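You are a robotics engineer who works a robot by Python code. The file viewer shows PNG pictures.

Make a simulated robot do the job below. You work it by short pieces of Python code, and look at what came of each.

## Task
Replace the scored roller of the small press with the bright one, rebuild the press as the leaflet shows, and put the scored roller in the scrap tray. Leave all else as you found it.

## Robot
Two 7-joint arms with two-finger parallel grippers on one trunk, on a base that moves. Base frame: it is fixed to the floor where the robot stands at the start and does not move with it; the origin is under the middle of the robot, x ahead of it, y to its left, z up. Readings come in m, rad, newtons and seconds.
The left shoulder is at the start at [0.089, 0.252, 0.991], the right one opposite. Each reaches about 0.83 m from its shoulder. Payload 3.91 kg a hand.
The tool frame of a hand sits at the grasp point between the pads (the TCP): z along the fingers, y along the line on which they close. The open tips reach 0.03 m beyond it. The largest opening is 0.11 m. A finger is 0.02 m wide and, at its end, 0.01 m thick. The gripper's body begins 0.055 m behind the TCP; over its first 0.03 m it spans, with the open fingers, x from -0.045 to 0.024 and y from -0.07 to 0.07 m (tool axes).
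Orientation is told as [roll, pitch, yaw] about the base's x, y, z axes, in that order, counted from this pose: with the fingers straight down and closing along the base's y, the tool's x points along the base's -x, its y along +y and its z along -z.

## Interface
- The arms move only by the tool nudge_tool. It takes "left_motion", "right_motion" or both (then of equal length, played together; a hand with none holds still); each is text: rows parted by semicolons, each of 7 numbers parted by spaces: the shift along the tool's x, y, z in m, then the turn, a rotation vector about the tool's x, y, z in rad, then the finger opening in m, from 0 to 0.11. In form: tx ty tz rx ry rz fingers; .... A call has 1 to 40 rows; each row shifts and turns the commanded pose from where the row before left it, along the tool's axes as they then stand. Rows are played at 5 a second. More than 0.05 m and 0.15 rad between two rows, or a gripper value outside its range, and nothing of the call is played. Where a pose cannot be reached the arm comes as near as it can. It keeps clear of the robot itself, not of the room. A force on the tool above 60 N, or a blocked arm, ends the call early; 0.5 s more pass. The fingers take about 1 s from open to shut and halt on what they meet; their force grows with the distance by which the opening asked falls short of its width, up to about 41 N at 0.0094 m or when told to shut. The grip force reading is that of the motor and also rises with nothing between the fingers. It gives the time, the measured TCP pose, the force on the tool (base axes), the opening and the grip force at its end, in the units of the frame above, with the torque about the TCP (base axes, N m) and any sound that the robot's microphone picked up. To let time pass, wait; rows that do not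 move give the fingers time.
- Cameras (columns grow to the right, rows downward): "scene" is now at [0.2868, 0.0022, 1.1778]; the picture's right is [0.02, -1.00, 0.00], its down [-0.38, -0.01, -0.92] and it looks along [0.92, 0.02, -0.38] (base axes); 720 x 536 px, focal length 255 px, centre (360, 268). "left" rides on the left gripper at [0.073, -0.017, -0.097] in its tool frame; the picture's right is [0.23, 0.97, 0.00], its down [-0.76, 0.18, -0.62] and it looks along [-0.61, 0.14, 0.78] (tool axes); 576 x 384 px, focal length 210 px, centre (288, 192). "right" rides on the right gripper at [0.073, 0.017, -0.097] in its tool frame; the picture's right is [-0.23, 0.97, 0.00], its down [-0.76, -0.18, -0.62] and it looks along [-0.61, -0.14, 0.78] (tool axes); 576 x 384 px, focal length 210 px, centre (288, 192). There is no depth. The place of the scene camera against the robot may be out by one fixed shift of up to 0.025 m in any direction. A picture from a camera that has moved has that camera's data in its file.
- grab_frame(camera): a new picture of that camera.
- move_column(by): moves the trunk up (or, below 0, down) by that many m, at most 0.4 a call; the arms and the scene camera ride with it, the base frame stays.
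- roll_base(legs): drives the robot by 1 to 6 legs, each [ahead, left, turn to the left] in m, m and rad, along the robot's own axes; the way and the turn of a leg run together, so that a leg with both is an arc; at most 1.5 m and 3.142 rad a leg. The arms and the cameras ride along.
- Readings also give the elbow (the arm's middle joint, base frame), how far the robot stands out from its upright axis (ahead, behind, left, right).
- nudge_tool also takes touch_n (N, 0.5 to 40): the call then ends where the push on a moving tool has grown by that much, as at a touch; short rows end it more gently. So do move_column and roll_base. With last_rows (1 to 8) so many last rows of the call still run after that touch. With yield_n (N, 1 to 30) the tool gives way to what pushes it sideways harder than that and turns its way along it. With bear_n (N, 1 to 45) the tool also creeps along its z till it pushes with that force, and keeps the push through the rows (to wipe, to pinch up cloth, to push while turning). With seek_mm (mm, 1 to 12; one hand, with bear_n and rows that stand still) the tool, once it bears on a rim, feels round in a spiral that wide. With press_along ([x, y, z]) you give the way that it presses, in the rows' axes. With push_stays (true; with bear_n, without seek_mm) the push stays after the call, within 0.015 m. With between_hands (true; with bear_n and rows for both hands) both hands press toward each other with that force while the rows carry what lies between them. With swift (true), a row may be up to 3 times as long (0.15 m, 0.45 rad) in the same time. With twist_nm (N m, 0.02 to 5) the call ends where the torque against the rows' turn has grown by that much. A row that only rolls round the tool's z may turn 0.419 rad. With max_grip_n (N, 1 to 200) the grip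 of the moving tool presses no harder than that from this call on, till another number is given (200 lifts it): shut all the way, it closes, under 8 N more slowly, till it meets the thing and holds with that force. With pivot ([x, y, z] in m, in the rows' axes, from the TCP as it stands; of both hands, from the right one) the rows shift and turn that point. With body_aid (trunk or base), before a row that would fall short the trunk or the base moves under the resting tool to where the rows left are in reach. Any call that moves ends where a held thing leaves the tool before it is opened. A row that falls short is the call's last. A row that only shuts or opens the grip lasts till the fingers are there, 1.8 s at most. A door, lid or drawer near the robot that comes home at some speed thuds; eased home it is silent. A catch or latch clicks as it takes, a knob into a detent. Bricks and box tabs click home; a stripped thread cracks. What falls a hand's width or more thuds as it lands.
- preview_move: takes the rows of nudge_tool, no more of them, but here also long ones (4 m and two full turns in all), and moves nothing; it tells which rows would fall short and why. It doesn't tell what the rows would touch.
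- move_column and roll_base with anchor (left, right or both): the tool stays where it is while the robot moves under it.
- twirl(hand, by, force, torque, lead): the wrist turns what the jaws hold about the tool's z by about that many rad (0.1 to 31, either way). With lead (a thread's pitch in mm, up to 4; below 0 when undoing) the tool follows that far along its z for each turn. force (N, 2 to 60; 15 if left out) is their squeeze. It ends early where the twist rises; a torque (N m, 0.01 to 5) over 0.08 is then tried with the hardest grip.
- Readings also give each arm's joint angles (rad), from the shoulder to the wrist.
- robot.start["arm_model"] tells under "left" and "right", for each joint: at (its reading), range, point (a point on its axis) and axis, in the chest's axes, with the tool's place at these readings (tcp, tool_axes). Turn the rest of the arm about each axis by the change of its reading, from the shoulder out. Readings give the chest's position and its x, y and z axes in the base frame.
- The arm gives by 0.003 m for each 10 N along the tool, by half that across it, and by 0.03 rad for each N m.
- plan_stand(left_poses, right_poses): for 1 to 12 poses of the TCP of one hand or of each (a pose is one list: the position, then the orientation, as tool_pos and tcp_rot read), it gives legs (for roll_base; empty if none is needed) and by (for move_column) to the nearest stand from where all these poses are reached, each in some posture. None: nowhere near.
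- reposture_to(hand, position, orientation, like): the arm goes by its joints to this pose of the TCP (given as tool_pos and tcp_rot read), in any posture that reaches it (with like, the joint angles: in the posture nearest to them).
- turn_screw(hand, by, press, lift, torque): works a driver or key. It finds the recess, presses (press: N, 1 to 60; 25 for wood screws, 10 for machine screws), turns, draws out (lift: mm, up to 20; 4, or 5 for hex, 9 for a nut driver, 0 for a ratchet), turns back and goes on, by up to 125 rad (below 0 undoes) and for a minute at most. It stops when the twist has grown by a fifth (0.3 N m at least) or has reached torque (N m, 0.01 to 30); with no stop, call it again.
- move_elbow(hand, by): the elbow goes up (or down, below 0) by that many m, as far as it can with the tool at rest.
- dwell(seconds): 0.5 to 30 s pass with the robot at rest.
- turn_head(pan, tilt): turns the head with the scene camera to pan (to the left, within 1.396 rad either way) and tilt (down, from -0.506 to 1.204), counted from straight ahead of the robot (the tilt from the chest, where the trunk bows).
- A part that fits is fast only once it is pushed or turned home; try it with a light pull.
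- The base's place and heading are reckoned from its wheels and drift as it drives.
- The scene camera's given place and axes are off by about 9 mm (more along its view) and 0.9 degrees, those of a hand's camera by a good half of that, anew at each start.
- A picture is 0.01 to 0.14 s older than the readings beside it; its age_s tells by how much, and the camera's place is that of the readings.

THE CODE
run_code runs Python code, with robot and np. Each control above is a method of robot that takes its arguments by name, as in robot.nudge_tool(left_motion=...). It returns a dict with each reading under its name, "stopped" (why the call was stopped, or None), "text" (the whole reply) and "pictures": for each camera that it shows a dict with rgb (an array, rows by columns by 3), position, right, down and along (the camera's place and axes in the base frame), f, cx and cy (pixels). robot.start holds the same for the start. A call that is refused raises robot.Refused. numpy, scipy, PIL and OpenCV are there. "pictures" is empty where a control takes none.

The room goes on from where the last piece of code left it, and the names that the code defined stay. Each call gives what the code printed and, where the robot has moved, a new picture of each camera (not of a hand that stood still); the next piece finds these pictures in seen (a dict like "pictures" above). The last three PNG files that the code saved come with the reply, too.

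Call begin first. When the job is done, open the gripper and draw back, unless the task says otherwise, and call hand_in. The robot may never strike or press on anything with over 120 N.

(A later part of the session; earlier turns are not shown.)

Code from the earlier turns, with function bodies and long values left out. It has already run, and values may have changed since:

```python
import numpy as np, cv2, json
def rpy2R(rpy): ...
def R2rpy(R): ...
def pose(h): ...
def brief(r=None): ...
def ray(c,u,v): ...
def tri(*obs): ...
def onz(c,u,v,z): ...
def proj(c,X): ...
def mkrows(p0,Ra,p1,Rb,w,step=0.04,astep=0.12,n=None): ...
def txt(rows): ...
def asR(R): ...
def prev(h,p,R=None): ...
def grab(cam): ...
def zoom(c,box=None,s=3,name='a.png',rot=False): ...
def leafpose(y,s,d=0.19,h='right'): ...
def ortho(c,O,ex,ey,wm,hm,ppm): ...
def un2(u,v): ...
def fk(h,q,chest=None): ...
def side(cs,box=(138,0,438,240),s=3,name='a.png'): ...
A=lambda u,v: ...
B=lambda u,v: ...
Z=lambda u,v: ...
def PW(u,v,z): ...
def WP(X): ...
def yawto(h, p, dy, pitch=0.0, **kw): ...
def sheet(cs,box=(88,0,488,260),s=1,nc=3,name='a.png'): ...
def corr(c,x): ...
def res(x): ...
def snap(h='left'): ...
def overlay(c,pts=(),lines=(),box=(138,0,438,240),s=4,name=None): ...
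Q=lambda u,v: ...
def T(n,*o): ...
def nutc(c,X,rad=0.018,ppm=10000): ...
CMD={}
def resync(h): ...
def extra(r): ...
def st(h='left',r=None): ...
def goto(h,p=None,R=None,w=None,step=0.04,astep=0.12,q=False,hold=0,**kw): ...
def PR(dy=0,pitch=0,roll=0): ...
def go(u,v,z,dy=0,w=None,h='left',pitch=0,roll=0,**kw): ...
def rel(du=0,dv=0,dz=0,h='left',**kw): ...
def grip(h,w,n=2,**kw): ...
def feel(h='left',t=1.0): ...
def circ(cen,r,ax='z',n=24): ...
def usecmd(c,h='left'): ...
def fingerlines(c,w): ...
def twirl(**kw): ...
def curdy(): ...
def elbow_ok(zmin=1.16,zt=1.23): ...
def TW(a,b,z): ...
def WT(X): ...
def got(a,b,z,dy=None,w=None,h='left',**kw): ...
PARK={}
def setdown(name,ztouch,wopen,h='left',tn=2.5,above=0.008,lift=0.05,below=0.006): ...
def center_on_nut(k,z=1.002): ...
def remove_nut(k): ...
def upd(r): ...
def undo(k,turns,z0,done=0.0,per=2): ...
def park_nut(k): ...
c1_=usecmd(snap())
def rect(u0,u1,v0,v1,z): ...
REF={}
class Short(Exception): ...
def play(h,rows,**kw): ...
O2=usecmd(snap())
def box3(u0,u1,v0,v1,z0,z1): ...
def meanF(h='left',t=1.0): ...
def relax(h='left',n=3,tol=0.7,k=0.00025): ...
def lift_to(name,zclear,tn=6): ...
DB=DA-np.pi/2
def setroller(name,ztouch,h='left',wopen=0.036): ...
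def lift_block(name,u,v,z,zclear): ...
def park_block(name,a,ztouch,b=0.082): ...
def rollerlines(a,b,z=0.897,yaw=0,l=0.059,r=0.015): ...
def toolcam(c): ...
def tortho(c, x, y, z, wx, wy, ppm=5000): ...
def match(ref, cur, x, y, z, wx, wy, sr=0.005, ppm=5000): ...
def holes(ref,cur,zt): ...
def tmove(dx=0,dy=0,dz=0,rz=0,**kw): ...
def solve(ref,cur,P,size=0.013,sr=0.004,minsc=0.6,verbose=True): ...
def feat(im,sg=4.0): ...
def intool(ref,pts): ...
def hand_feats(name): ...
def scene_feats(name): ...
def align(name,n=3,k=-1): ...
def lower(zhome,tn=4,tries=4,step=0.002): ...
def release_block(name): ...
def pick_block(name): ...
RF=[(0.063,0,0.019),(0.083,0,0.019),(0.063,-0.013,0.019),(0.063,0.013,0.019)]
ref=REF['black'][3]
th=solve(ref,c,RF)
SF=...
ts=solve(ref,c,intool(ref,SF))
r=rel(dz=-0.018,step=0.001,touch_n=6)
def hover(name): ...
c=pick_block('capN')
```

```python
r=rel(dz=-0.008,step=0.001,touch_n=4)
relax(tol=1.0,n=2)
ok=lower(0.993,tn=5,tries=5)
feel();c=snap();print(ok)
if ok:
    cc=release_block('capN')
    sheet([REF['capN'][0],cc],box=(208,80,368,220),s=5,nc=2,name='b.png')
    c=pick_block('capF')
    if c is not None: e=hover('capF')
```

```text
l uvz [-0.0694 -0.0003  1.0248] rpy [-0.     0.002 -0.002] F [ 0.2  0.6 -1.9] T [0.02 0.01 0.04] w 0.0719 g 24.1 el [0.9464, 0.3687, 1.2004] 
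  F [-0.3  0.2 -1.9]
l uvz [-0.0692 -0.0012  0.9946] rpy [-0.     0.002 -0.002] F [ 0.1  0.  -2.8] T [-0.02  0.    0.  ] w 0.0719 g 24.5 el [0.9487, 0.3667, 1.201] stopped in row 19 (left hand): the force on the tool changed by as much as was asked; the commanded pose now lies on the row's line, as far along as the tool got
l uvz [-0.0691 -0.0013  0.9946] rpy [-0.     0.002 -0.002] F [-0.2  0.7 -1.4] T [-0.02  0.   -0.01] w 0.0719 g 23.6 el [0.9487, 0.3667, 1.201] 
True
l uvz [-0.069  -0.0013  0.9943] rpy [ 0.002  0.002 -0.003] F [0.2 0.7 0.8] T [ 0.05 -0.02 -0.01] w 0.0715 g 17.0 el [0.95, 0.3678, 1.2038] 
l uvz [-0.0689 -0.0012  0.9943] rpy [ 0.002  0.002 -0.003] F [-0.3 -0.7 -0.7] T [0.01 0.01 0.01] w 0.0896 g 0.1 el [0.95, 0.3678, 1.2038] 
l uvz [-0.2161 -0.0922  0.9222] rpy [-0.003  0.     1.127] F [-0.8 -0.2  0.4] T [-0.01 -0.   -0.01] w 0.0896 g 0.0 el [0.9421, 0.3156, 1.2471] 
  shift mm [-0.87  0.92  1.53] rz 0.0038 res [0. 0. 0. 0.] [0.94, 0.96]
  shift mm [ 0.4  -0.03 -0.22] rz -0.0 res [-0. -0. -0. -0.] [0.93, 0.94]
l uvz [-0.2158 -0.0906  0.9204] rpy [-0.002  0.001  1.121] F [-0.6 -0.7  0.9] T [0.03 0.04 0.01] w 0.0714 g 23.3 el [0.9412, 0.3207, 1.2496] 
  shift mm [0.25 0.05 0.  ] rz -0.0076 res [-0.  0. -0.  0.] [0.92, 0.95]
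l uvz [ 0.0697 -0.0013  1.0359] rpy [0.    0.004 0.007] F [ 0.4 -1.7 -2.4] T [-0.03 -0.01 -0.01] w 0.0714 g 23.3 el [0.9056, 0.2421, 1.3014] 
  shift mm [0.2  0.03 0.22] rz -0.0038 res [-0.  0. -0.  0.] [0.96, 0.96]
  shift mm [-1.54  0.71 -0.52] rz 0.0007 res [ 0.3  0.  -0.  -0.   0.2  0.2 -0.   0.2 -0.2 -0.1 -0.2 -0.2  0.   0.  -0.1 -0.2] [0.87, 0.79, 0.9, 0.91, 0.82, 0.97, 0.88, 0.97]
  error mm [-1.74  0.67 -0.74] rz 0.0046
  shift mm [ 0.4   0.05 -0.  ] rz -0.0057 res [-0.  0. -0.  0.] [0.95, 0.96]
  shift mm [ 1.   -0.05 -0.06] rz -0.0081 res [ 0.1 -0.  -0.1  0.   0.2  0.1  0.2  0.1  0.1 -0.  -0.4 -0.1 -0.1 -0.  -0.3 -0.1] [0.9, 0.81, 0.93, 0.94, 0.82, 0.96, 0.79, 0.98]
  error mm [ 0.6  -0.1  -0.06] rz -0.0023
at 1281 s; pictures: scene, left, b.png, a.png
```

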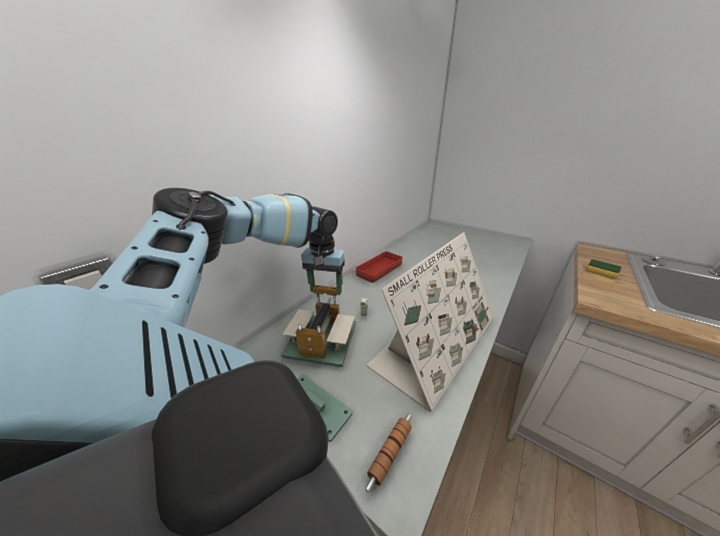

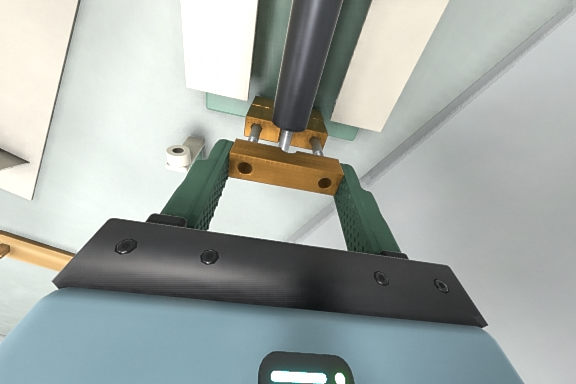

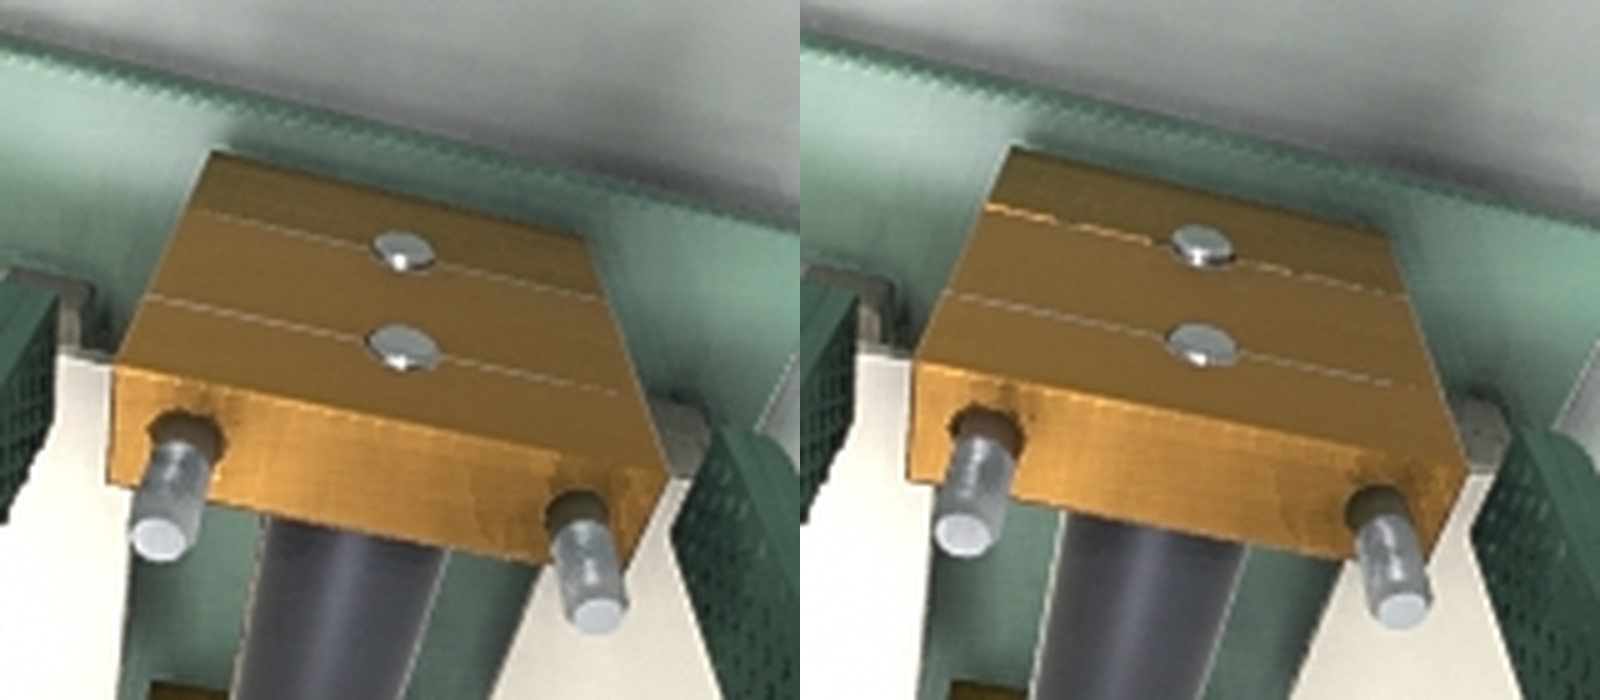

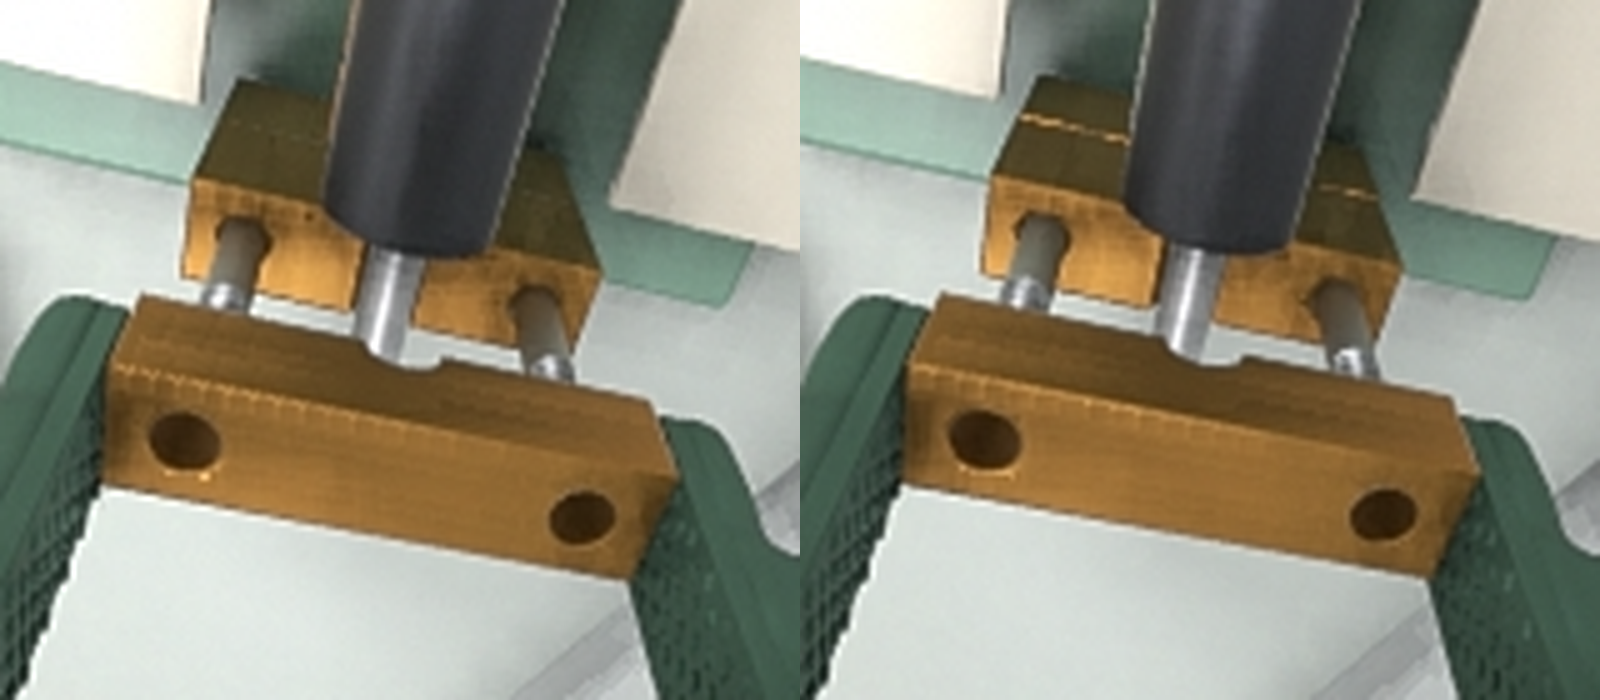

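```python
r=rel(dz=-0.01,step=0.001,touch_n=4)
relax(tol=1.0,n=2)
ok=lower(0.992,tn=5,tries=5)
feel();c=snap();print(ok)
sheet([REF['capF'][1],c],box=(208,80,368,220),s=5,nc=2)
```

```text
l uvz [ 0.0722 -0.001   1.0245] rpy [ 0.001  0.003 -0.001] F [-0.2  0.8 -1.1] T [-0.02 -0.01  0.  ] w 0.0714 g 23.4 el [0.9027, 0.2383, 1.299] 
  F [ 0.1  0.6 -1.5]
l uvz [ 0.072  -0.0004  1.0177] rpy [-0.001  0.003 -0.001] F [0.2 0.5 0.1] T [-0.03  0.01 -0.05] w 0.0714 g 23.5 el [0.9045, 0.2406, 1.2972] stopped in row 6 (left hand): the force on the tool changed by as much as was asked; the commanded pose now lies on the row's line, as far along as the tool got
  F [-0.7  0.3  0.2]
l uvz [ 0.072  -0.0006  1.0177] rpy [-0.001  0.003 -0.001] F [-0.2  0.8  0.1] T [-0.02 -0.01 -0.01] w 0.0714 g 23.0 el [0.9045, 0.2406, 1.2972] stopped in row 3 (left hand): the force on the tool changed by as much as was asked; the commanded pose now lies on the row's line, as far along as the tool got
  F [ 0.6  1.4 -0.9]
  F [ 0.   0.4 -0.7]
l uvz [ 0.0707 -0.0016  1.0159] rpy [ 0.001  0.003 -0.001] F [-0.7 -0.2 -1.6] T [0.01 0.01 0.02] w 0.0714 g 22.8 el [0.9045, 0.2406, 1.2972] stopped in row 3 (left hand): the force on the tool changed by as much as was asked; the commanded pose now lies on the row's line, as far along as the tool got
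  F [-0.5 -1.1 -2.4]
  F [-0.7 -0.4 -2.5]
l uvz [ 0.0721 -0.0005  0.9909] rpy [-0.001  0.001 -0.001] F [-0.5  1.8  1.9] T [-0.06 -0.03 -0.02] w 0.0714 g 23.6 el [0.8989, 0.2304, 1.2897] 
no touch
l uvz [ 0.0721 -0.0005  0.9909] rpy [-0.001  0.001 -0.001] F [0.4 0.9 1.8] T [-0.06 -0.03  0.02] w 0.0714 g 23.0 el [0.9002, 0.2316, 1.2911] 
False
at 1299 s; pictures: scene, left, a.png
```

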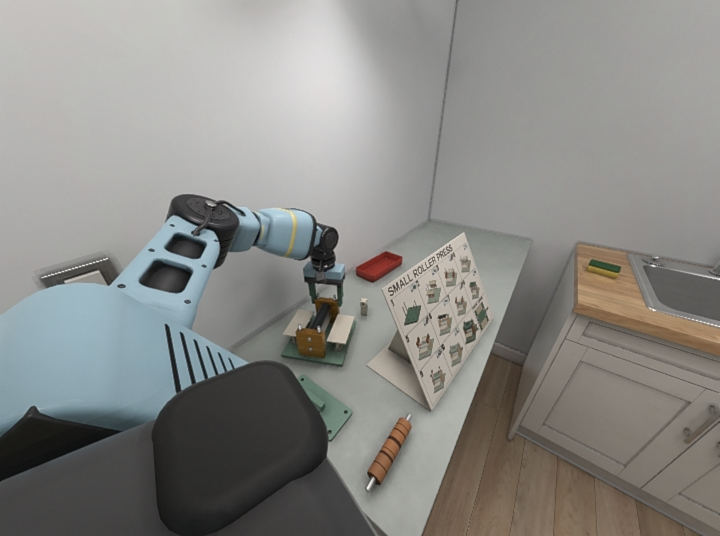

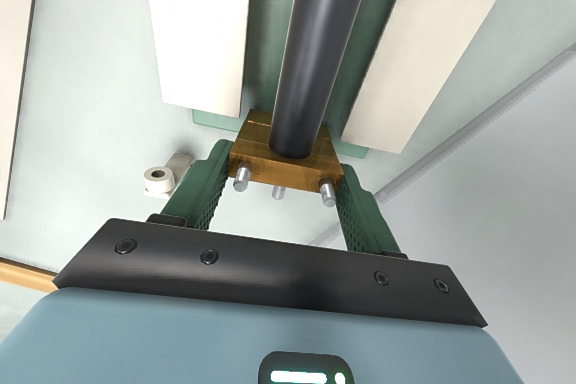

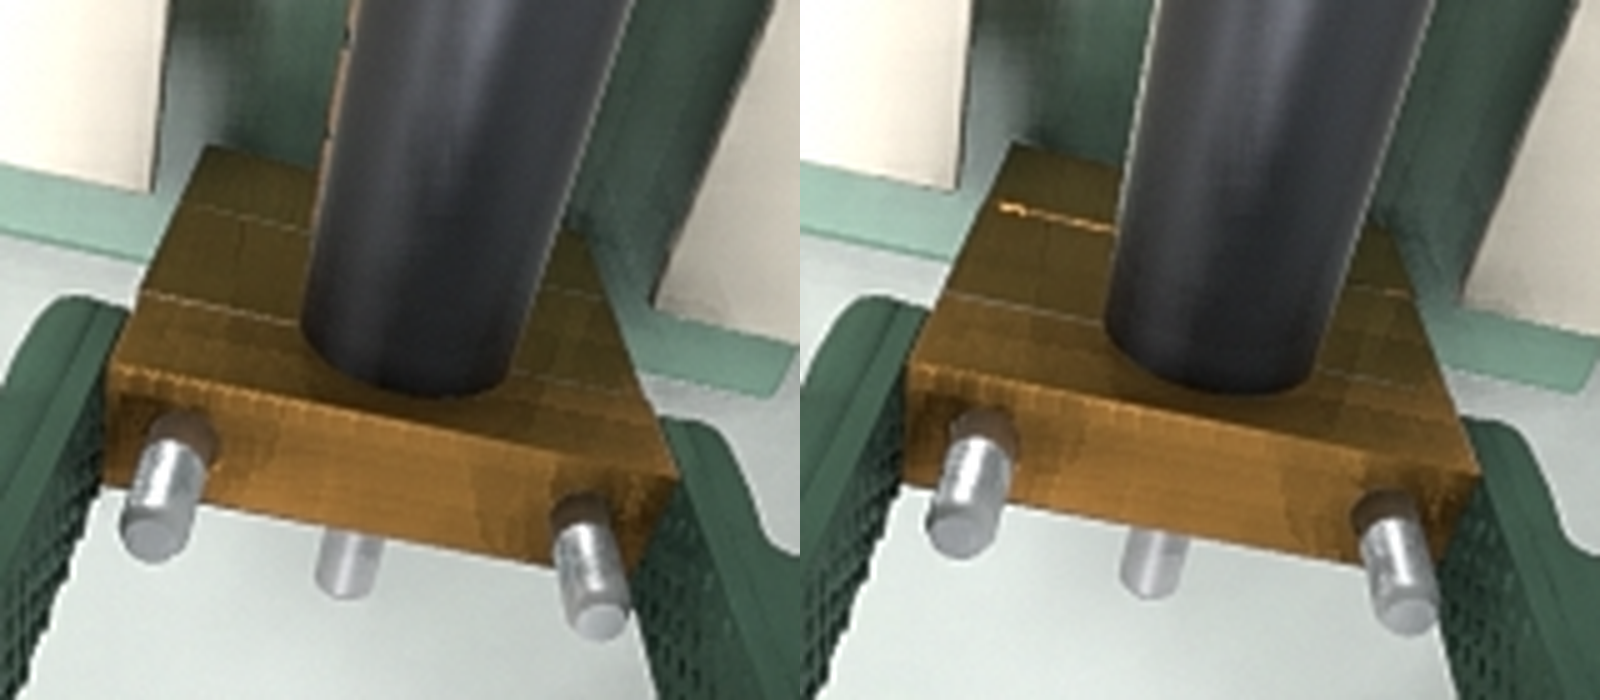

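```python
grip('left',0.068,2);grip('left',0.09,3);cc=snap()
rel(dz=1.06-CMD['left'][0][2],step=0.008,touch_n=4,q=True)
go(-0.14,-0.02,1.06,0.6,w=0.035,q=True)
p,R=PARK['plate'][:2]
goto('left',[p[0],p[1],1.0],R,q=True)
goto('left',p+[0,0,0.04],R,q=True,hold=1,step=0.02)
r=goto('left',p+[0,0,0.001],R,step=0.004,touch_n=3,hold=1)
PF=[(0.0705,-0.0262,0.0305),(0.0705,0.0262,0.0305),(0.027,0,0.013),(0.08,0.036,0.0305)]
for i in range(2):
    c=snap();t=solve(PARK['plate'][2],c,PF)
    if np.abs(t[:3]).max()<0.0007: break
    tmove(*t,q=True,hold=2)
grip('left',0.0,4,max_grip_n=200)
rel(dz=0.02,step=0.004,q=True);c=snap();t=solve(PARK['plate'][2],c,PF)
sheet([PARK['plate'][2],c],box=(208,0,408,240),s=4,nc=2)
```

```text
l uvz [ 0.0722 -0.0003  0.9912] rpy [-0.001  0.003 -0.001] F [-0.2 -0.5 -1.5] T [ 0.   -0.01 -0.01] w 0.0718 g 16.9 el [0.9002, 0.2316, 1.2911] 
l uvz [ 0.0722 -0.0003  0.9914] rpy [-0.001  0.003 -0.001] F [-0.4  0.7  0.2] T [-0.02  0.01  0.  ] w 0.0899 g 0.1 el [0.9002, 0.2316, 1.2911] 
l uvz [-0.1985 -0.0533  0.9202] rpy [-0.004  0.004  1.129] F [-0.5 -0.4 -0.2] T [ 0.01 -0.01  0.02] w 0.0356 g 0.1 el [0.9385, 0.4083, 1.1474] 
  shift mm [-0.62  2.35  2.55] rz -0.0064 res [-0.1  0.   0.1  0.1  0.  -0.1 -0.  -0. ] [0.98, 0.99, 0.87, 0.92]
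  shift mm [ 0.37  0.66 -0.22] rz -0.0012 res [-0.3  0.2  0.1  0.1  0.  -0.4  0.2  0.1] [0.99, 0.99, 0.87, 0.91]
l uvz [-0.1988 -0.0525  0.918 ] rpy [-0.004  0.001  1.138] F [ 0.5 -1.2  3. ] T [ 0.09  0.12 -0.01] w 0.0155 g 41.4 el [0.9364, 0.4069, 1.1456] 
  shift mm [ 0.31  0.82 -0.18] rz -0.0121 res [-0.3  0.2  0.2  0.1 -0.  -0.3  0.1  0.1] [0.88, 0.87, 0.89, 0.88]
at 1317 s; pictures: scene, left, a.png
```

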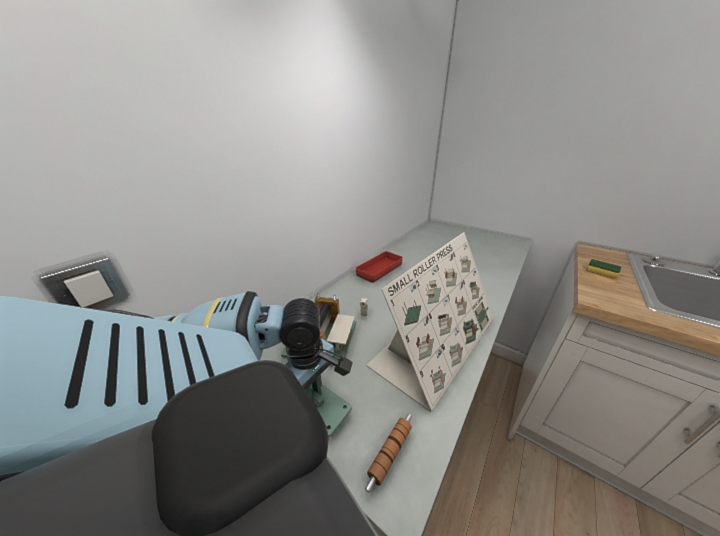

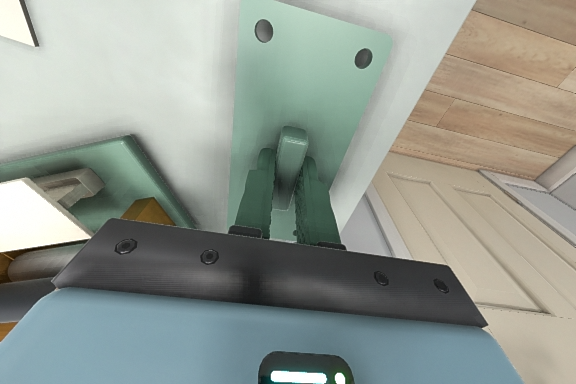

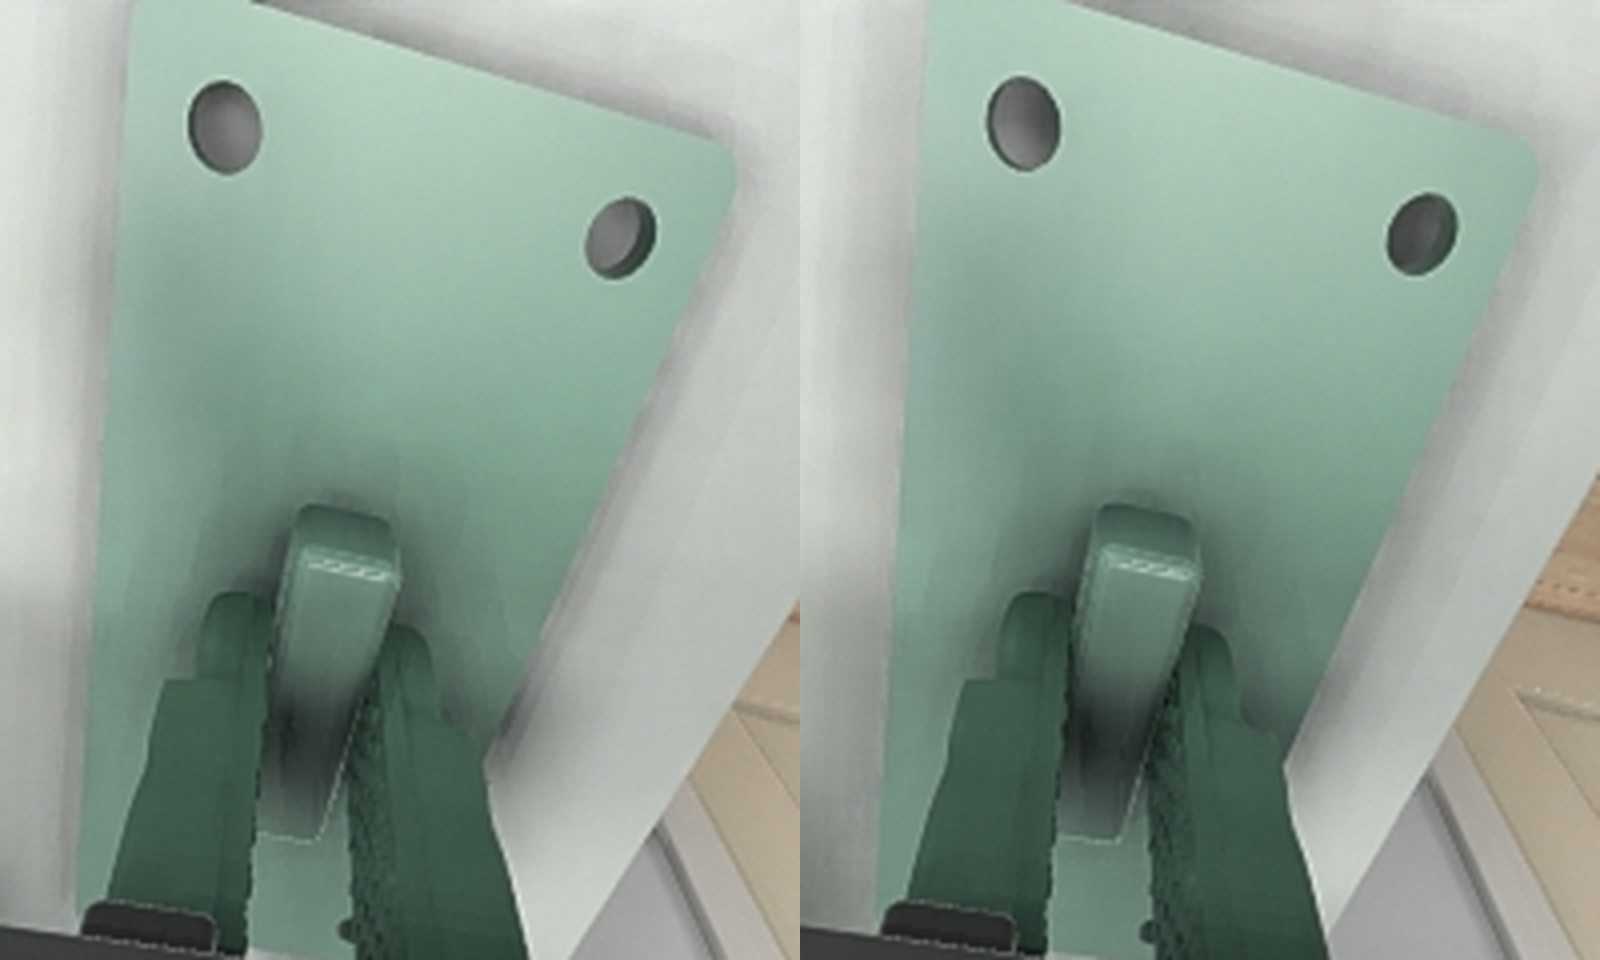

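```python
ref=REF['plate'][-1];print([WP(x['tp']) for x in REF['plate']])
rel(dz=1.07-CMD['left'][0][2],q=True,step=0.02)
go(-0.14,-0.02,1.07,0.6,q=True,step=0.03,astep=0.1)
goto('left',[*ref['tp'][:2],1.07],ref['tR'],q=True,step=0.03,astep=0.1,hold=1)
goto('left',ref['tp']+[0,0,0.002],ref['tR'],step=0.004,touch_n=3,hold=2)
SFP=[(-0.0555,-0.088,0.942),(-0.0555,0.088,0.942),(0.0555,-0.088,0.942),(0.0555,0.088,0.942),(0.115,-0.105,0.938)]
PF2=[(0.0705,-0.0262,0.0305),(0.0705,0.0262,0.0305),(0.027,0,0.013),(-0.028,0,0.013)]
c=snap();th=solve(ref,c,PF2);ts=solve(ref,c,intool(ref,SFP));print((ts-th)*1000)
sheet([ref,c],box=(168,0,418,240),s=3.4,nc=2)
sheet([ref,c],box=(248,10,388,80),s=10,nc=1,name='b.png')
```

```text
[array([-0.0001, -0.0005,  1.0174]), array([-0.0001, -0.0005,  1.0214]), array([-0.0001, -0.0005,  1.0254]), array([-0.0001, -0.0005,  1.0294]), array([-0.0001, -0.0005,  1.0334]), array([-0.0001, -0.0005,  1.0374]), array([-0.0001, -0.0005,  1.0424])]
l uvz [-0.0002  0.0004  1.0439] rpy [0.001 0.004 0.002] F [-0.5  0.7 -2.4] T [-0.01  0.01 -0.01] w 0.0155 g 40.9 el [0.9434, 0.3149, 1.2585] 
  shift mm [ 0.31 -0.08 -0.38] rz -0.0014 res [ 0.1 -0.1 -0.1 -0.  -0.  -0.   0.   0.1] [0.86, 0.76, 0.89, 0.97]
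  shift mm [-0.6  -1.17  2.51] rz 0.003 res [-0.3 -0.5  0.   0.2  0.1 -0.3 -0.3  0.1  0.5  0.4] [0.94, 0.9, 0.92, 0.95, 0.97]
[-0.9085 -1.0864  2.8938  4.3759]
at 1325 s; pictures: scene, left, a.png, b.png
```

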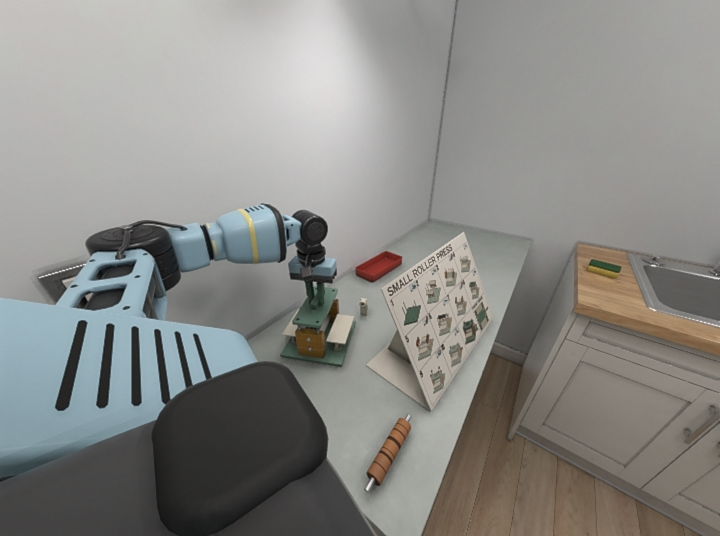

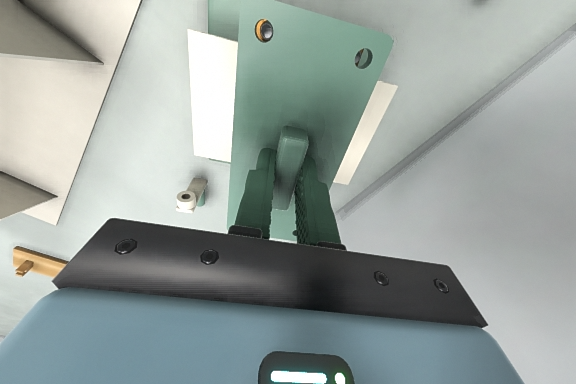

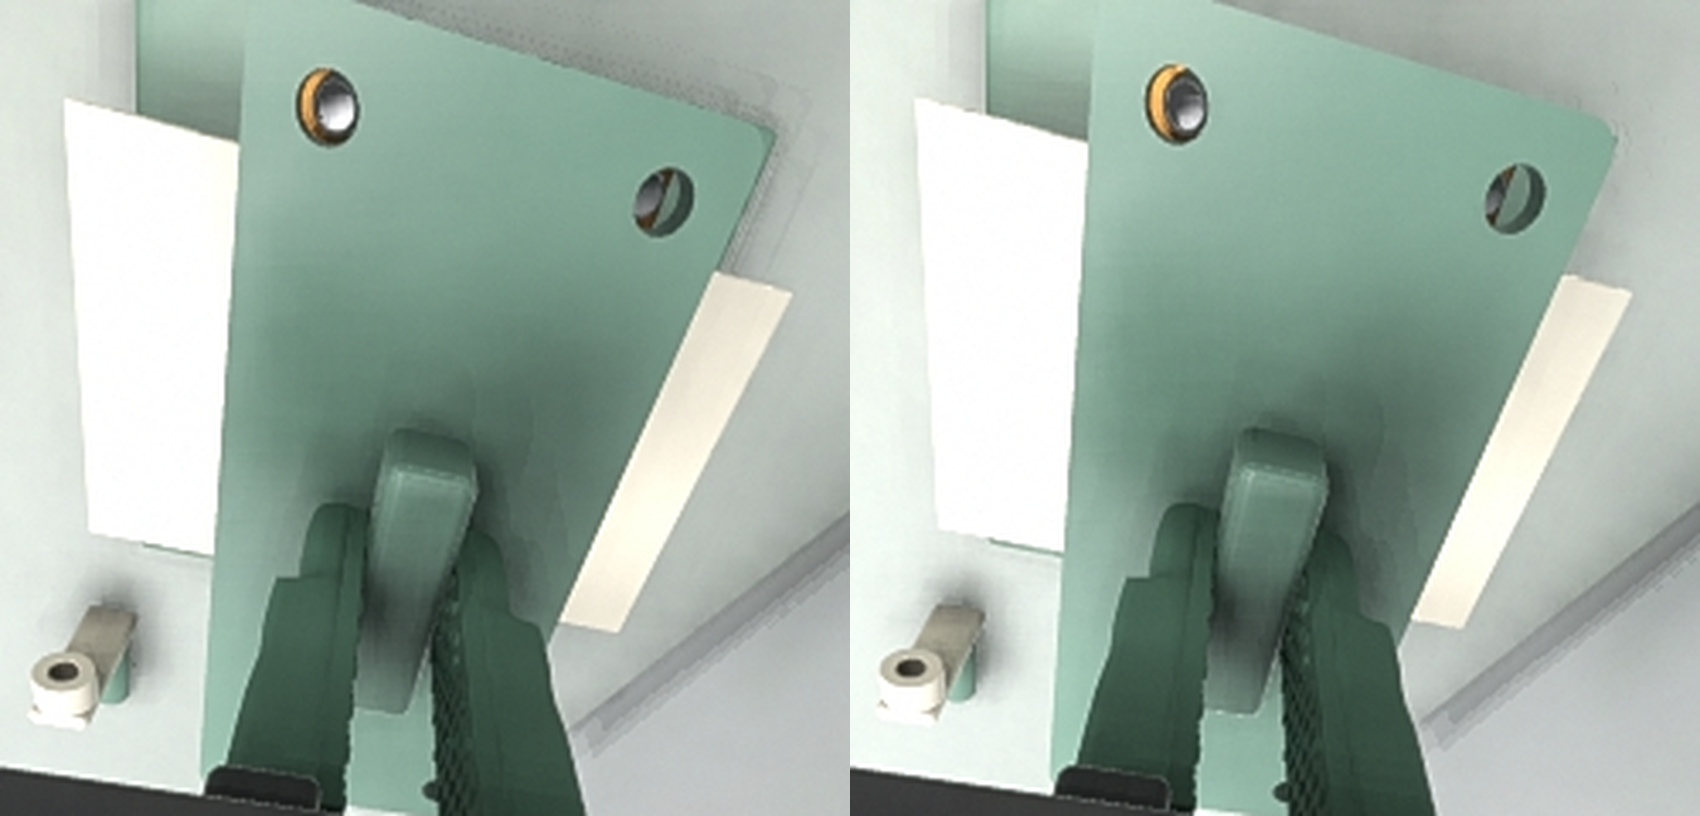

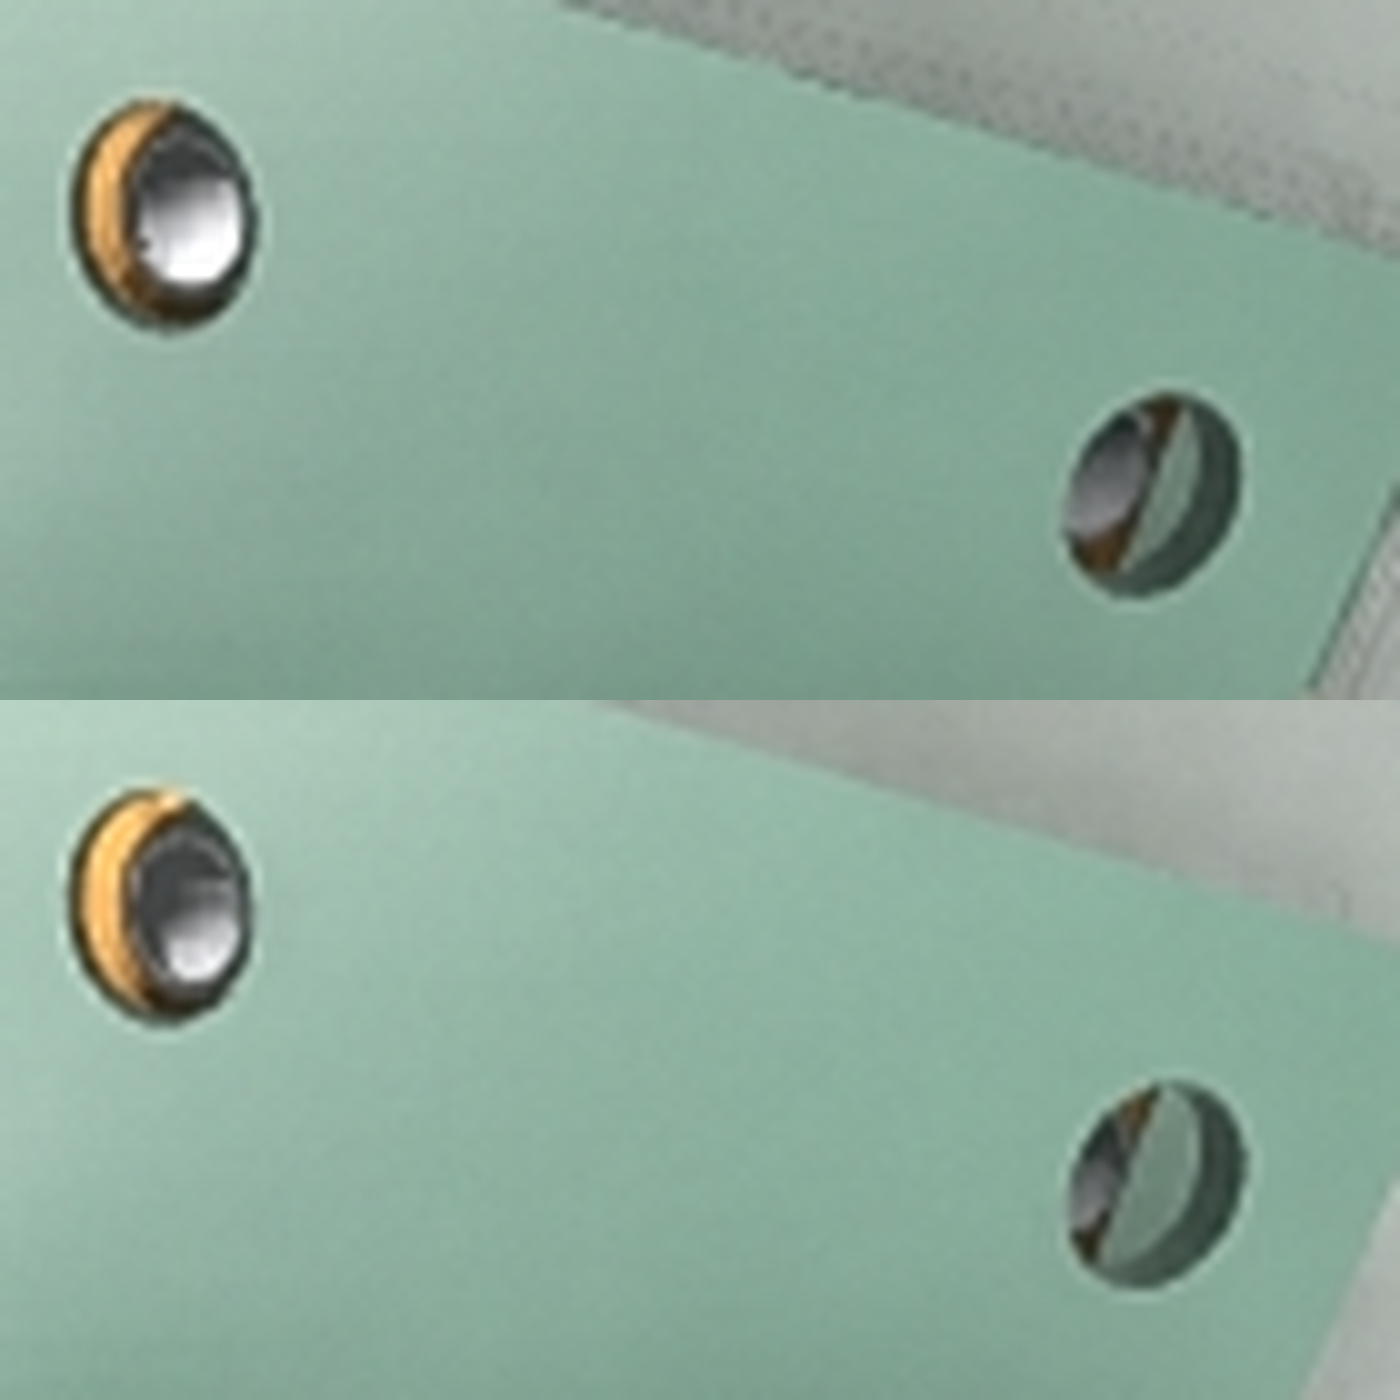

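```python
tmove(-0.0007,-0.0008,0.003,0.003,hold=2,touch_n=3)
c=snap();th=solve(ref,c,PF2);ts=solve(ref,c,intool(ref,SFP));e=ts-th;print(e*1000)
sheet([ref,c],box=(248,10,388,80),s=8,nc=1,name='b.png')
if np.abs(e[:2]).max()<0.0008:
    r=rel(dz=-0.01,step=0.001,touch_n=4);feel()
    c=snap();sheet([REF['plate'][4],c],box=(248,10,388,80),s=8,nc=1)
```

```text
l uvz [ 0.0004 -0.0003  1.041 ] rpy [0.001 0.004 0.002] F [ 0.1  0.2 -3. ] T [0.01 0.01 0.01] w 0.0155 g 40.4 el [0.9402, 0.3138, 1.2592] 
  shift mm [ 0.42 -0.13 -0.48] rz -0.0004 res [-0.1 -0.1 -0.   0.2  0.1 -0.   0.   0. ] [0.87, 0.97, 0.89, 0.97]
  shift mm [ 0.59 -0.59 -0.23] rz 0.0026 res [-0.2 -0.6  0.1  0.2 -0.2  0.  -0.3  0.   0.6  0.3] [0.96, 0.95, 0.91, 0.93, 0.93]
[ 0.1661 -0.4595  0.2532  2.9496]
l uvz [-0.0006  0.0001  1.0309] rpy [0.003 0.004 0.002] F [-0.6  0.5 -2.8] T [ 0.02 -0.03 -0.03] w 0.0155 g 41.0 el [0.9391, 0.3142, 1.2621] 
l uvz [-0.0005  0.      1.0311] rpy [ 0.003  0.002 -0.   ] F [-0.3  1.2 -2.7] T [ 0.05 -0.03 -0.07] w 0.0155 g 41.1 el [0.9391, 0.3142, 1.2621]
at 1330 s; pictures: scene, left, b.png, a.png
```

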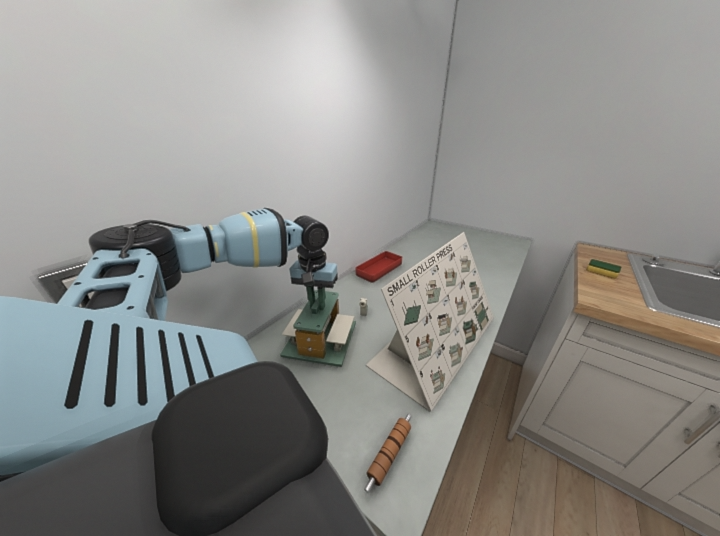

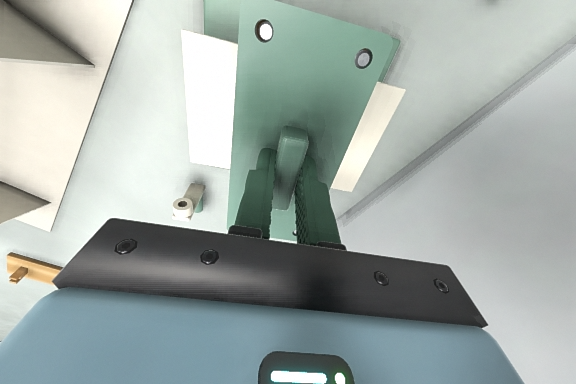

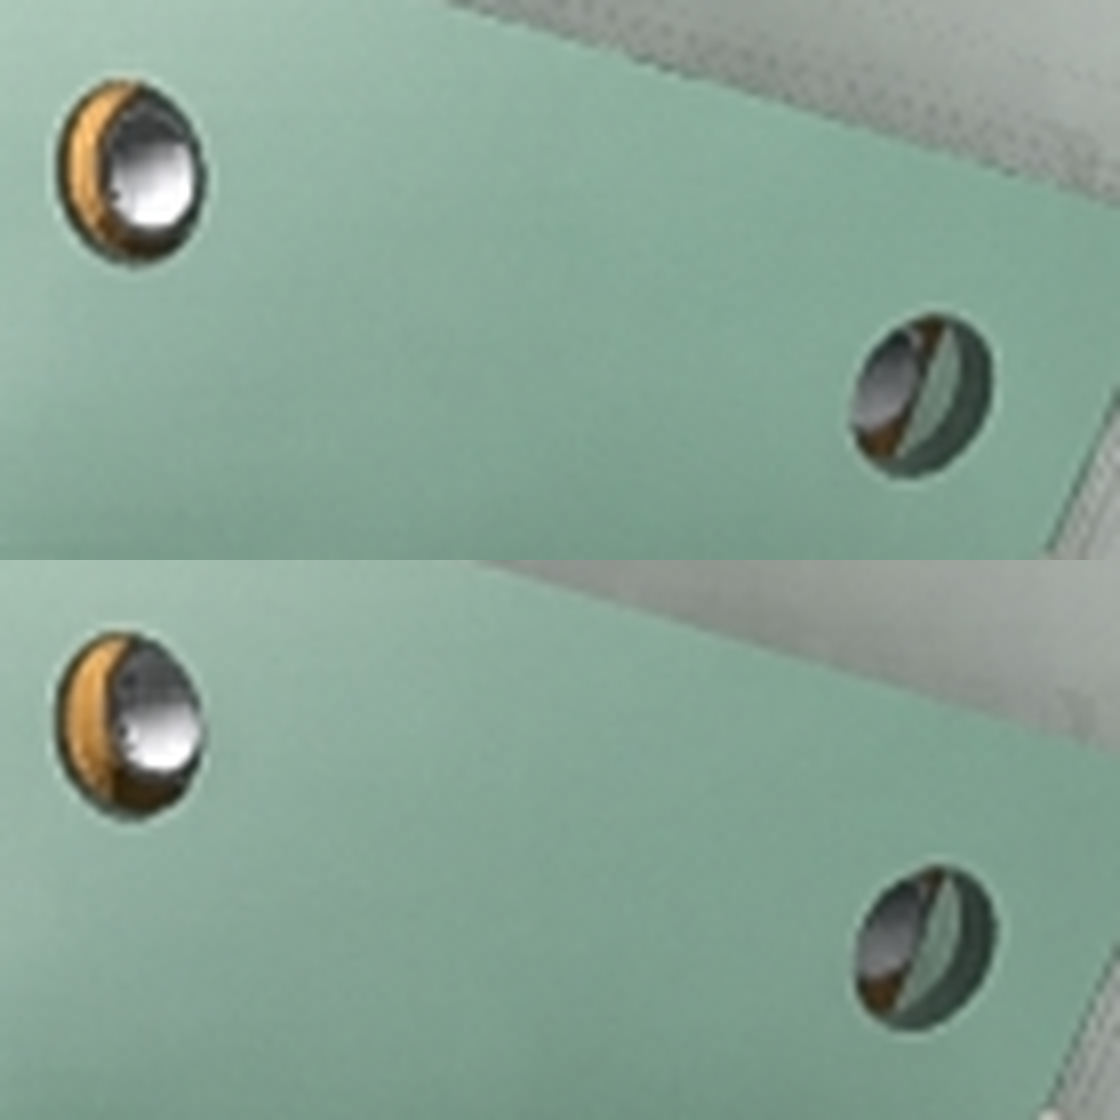

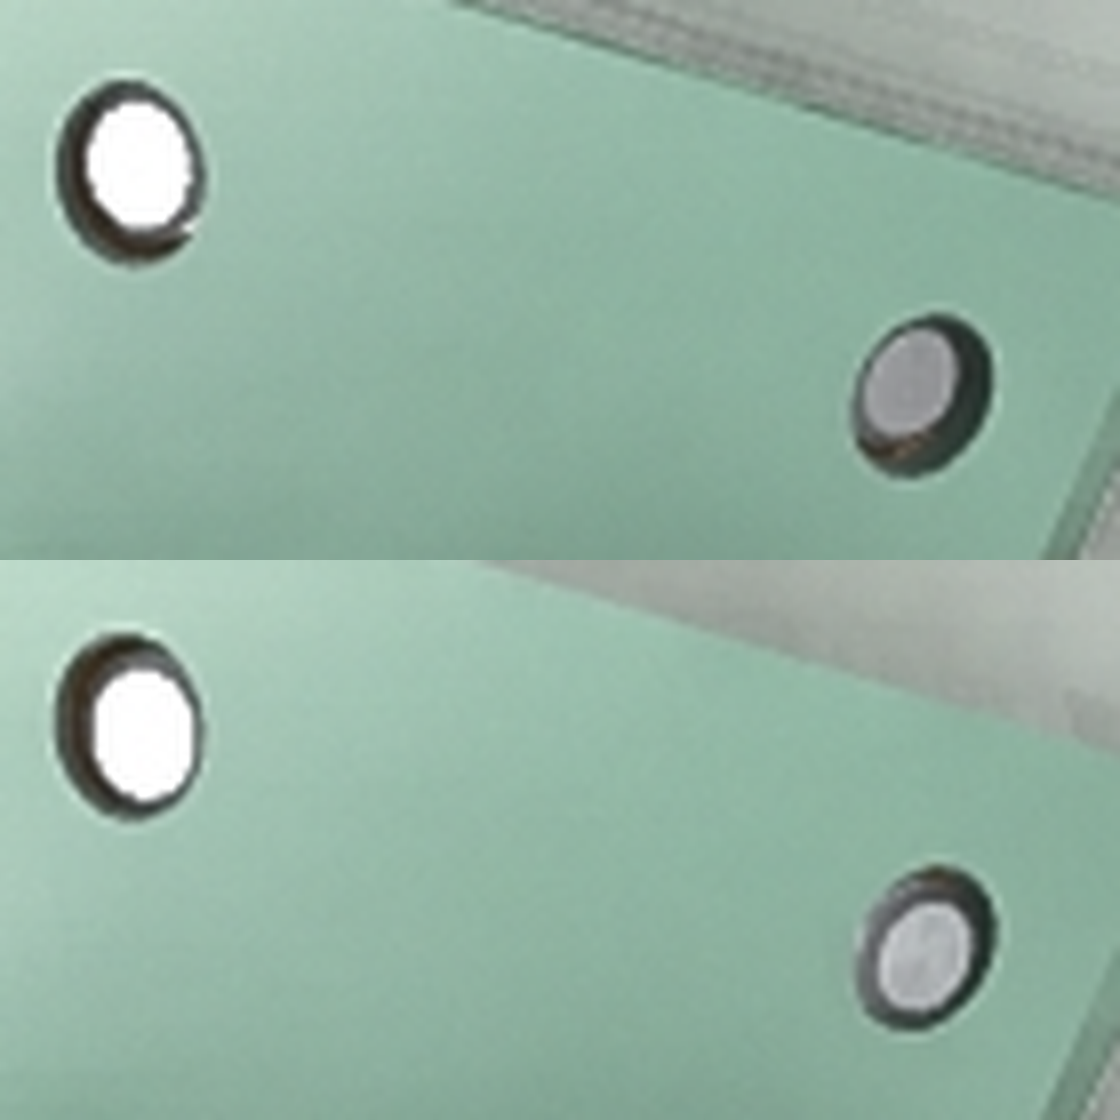

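```python
rel(dv=0.0003,du=0.0002,q=True)
ok=lower(1.017,tn=5,tries=4,step=0.001);feel();print(ok)
c=snap();sheet([REF['plate'][0],c],box=(208,0,408,260),s=4,nc=2,name='b.png')
if ok:
    rel(dz=-0.0008,q=True,hold=1)
    grip('left',0.014,2);grip('left',0.04,3)
    rel(dz=0.03,step=0.006,touch_n=4,q=True)
    go(-0.01,0,1.07,0,w=0.04,hold=2,q=True);c=snap()
    sheet([c1_,c],box=(208,0,408,240),s=4,nc=2)
```

```text
l uvz [-0.0001 -0.0009  1.0224] rpy [0.001 0.004 0.002] F [ 0.4  0.  -2.4] T [-0.01  0.01  0.03] w 0.0155 g 40.9 el [0.9381, 0.3121, 1.26] stopped in row 12 (left hand): the force on the tool changed by as much as was asked; the commanded pose now lies on the row's line, as far along as the tool got
  F [-0.7  0.8 -4.4]
  F [ 0.2  1.1 -3.1]
l uvz [ 0.0008 -0.0007  1.0156] rpy [-0.001  0.003 -0.002] F [-0.2 -1.2 -2.5] T [-0.02  0.   -0.02] w 0.0155 g 40.5 el [0.9387, 0.31, 1.2596] stopped in row 10 (left hand): the force on the tool changed by as much as was asked; the commanded pose now lies on the row's line, as far along as the tool got
l uvz [ 0.001  -0.0005  1.0156] rpy [-0.002  0.    -0.002] F [-1.  -0.3 -3.1] T [ 0.05 -0.06  0.01] w 0.0155 g 40.4 el [0.9387, 0.31, 1.2596] 
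True
l uvz [-0.0001 -0.0005  1.0159] rpy [ 0.     0.002 -0.003] F [-0.2 -0.7  0.6] T [-0.02 -0.03 -0.03] w 0.0158 g 9.6 el [0.9385, 0.308, 1.2631] 
l uvz [-0.0002 -0.001   1.0157] rpy [ 0.     0.002 -0.003] F [ 0.5 -1.2  2.2] T [0.05 0.01 0.04] w 0.0398 g 0.1 el [0.9385, 0.308, 1.2631]
at 1345 s; pictures: scene, left, b.png, a.png
```

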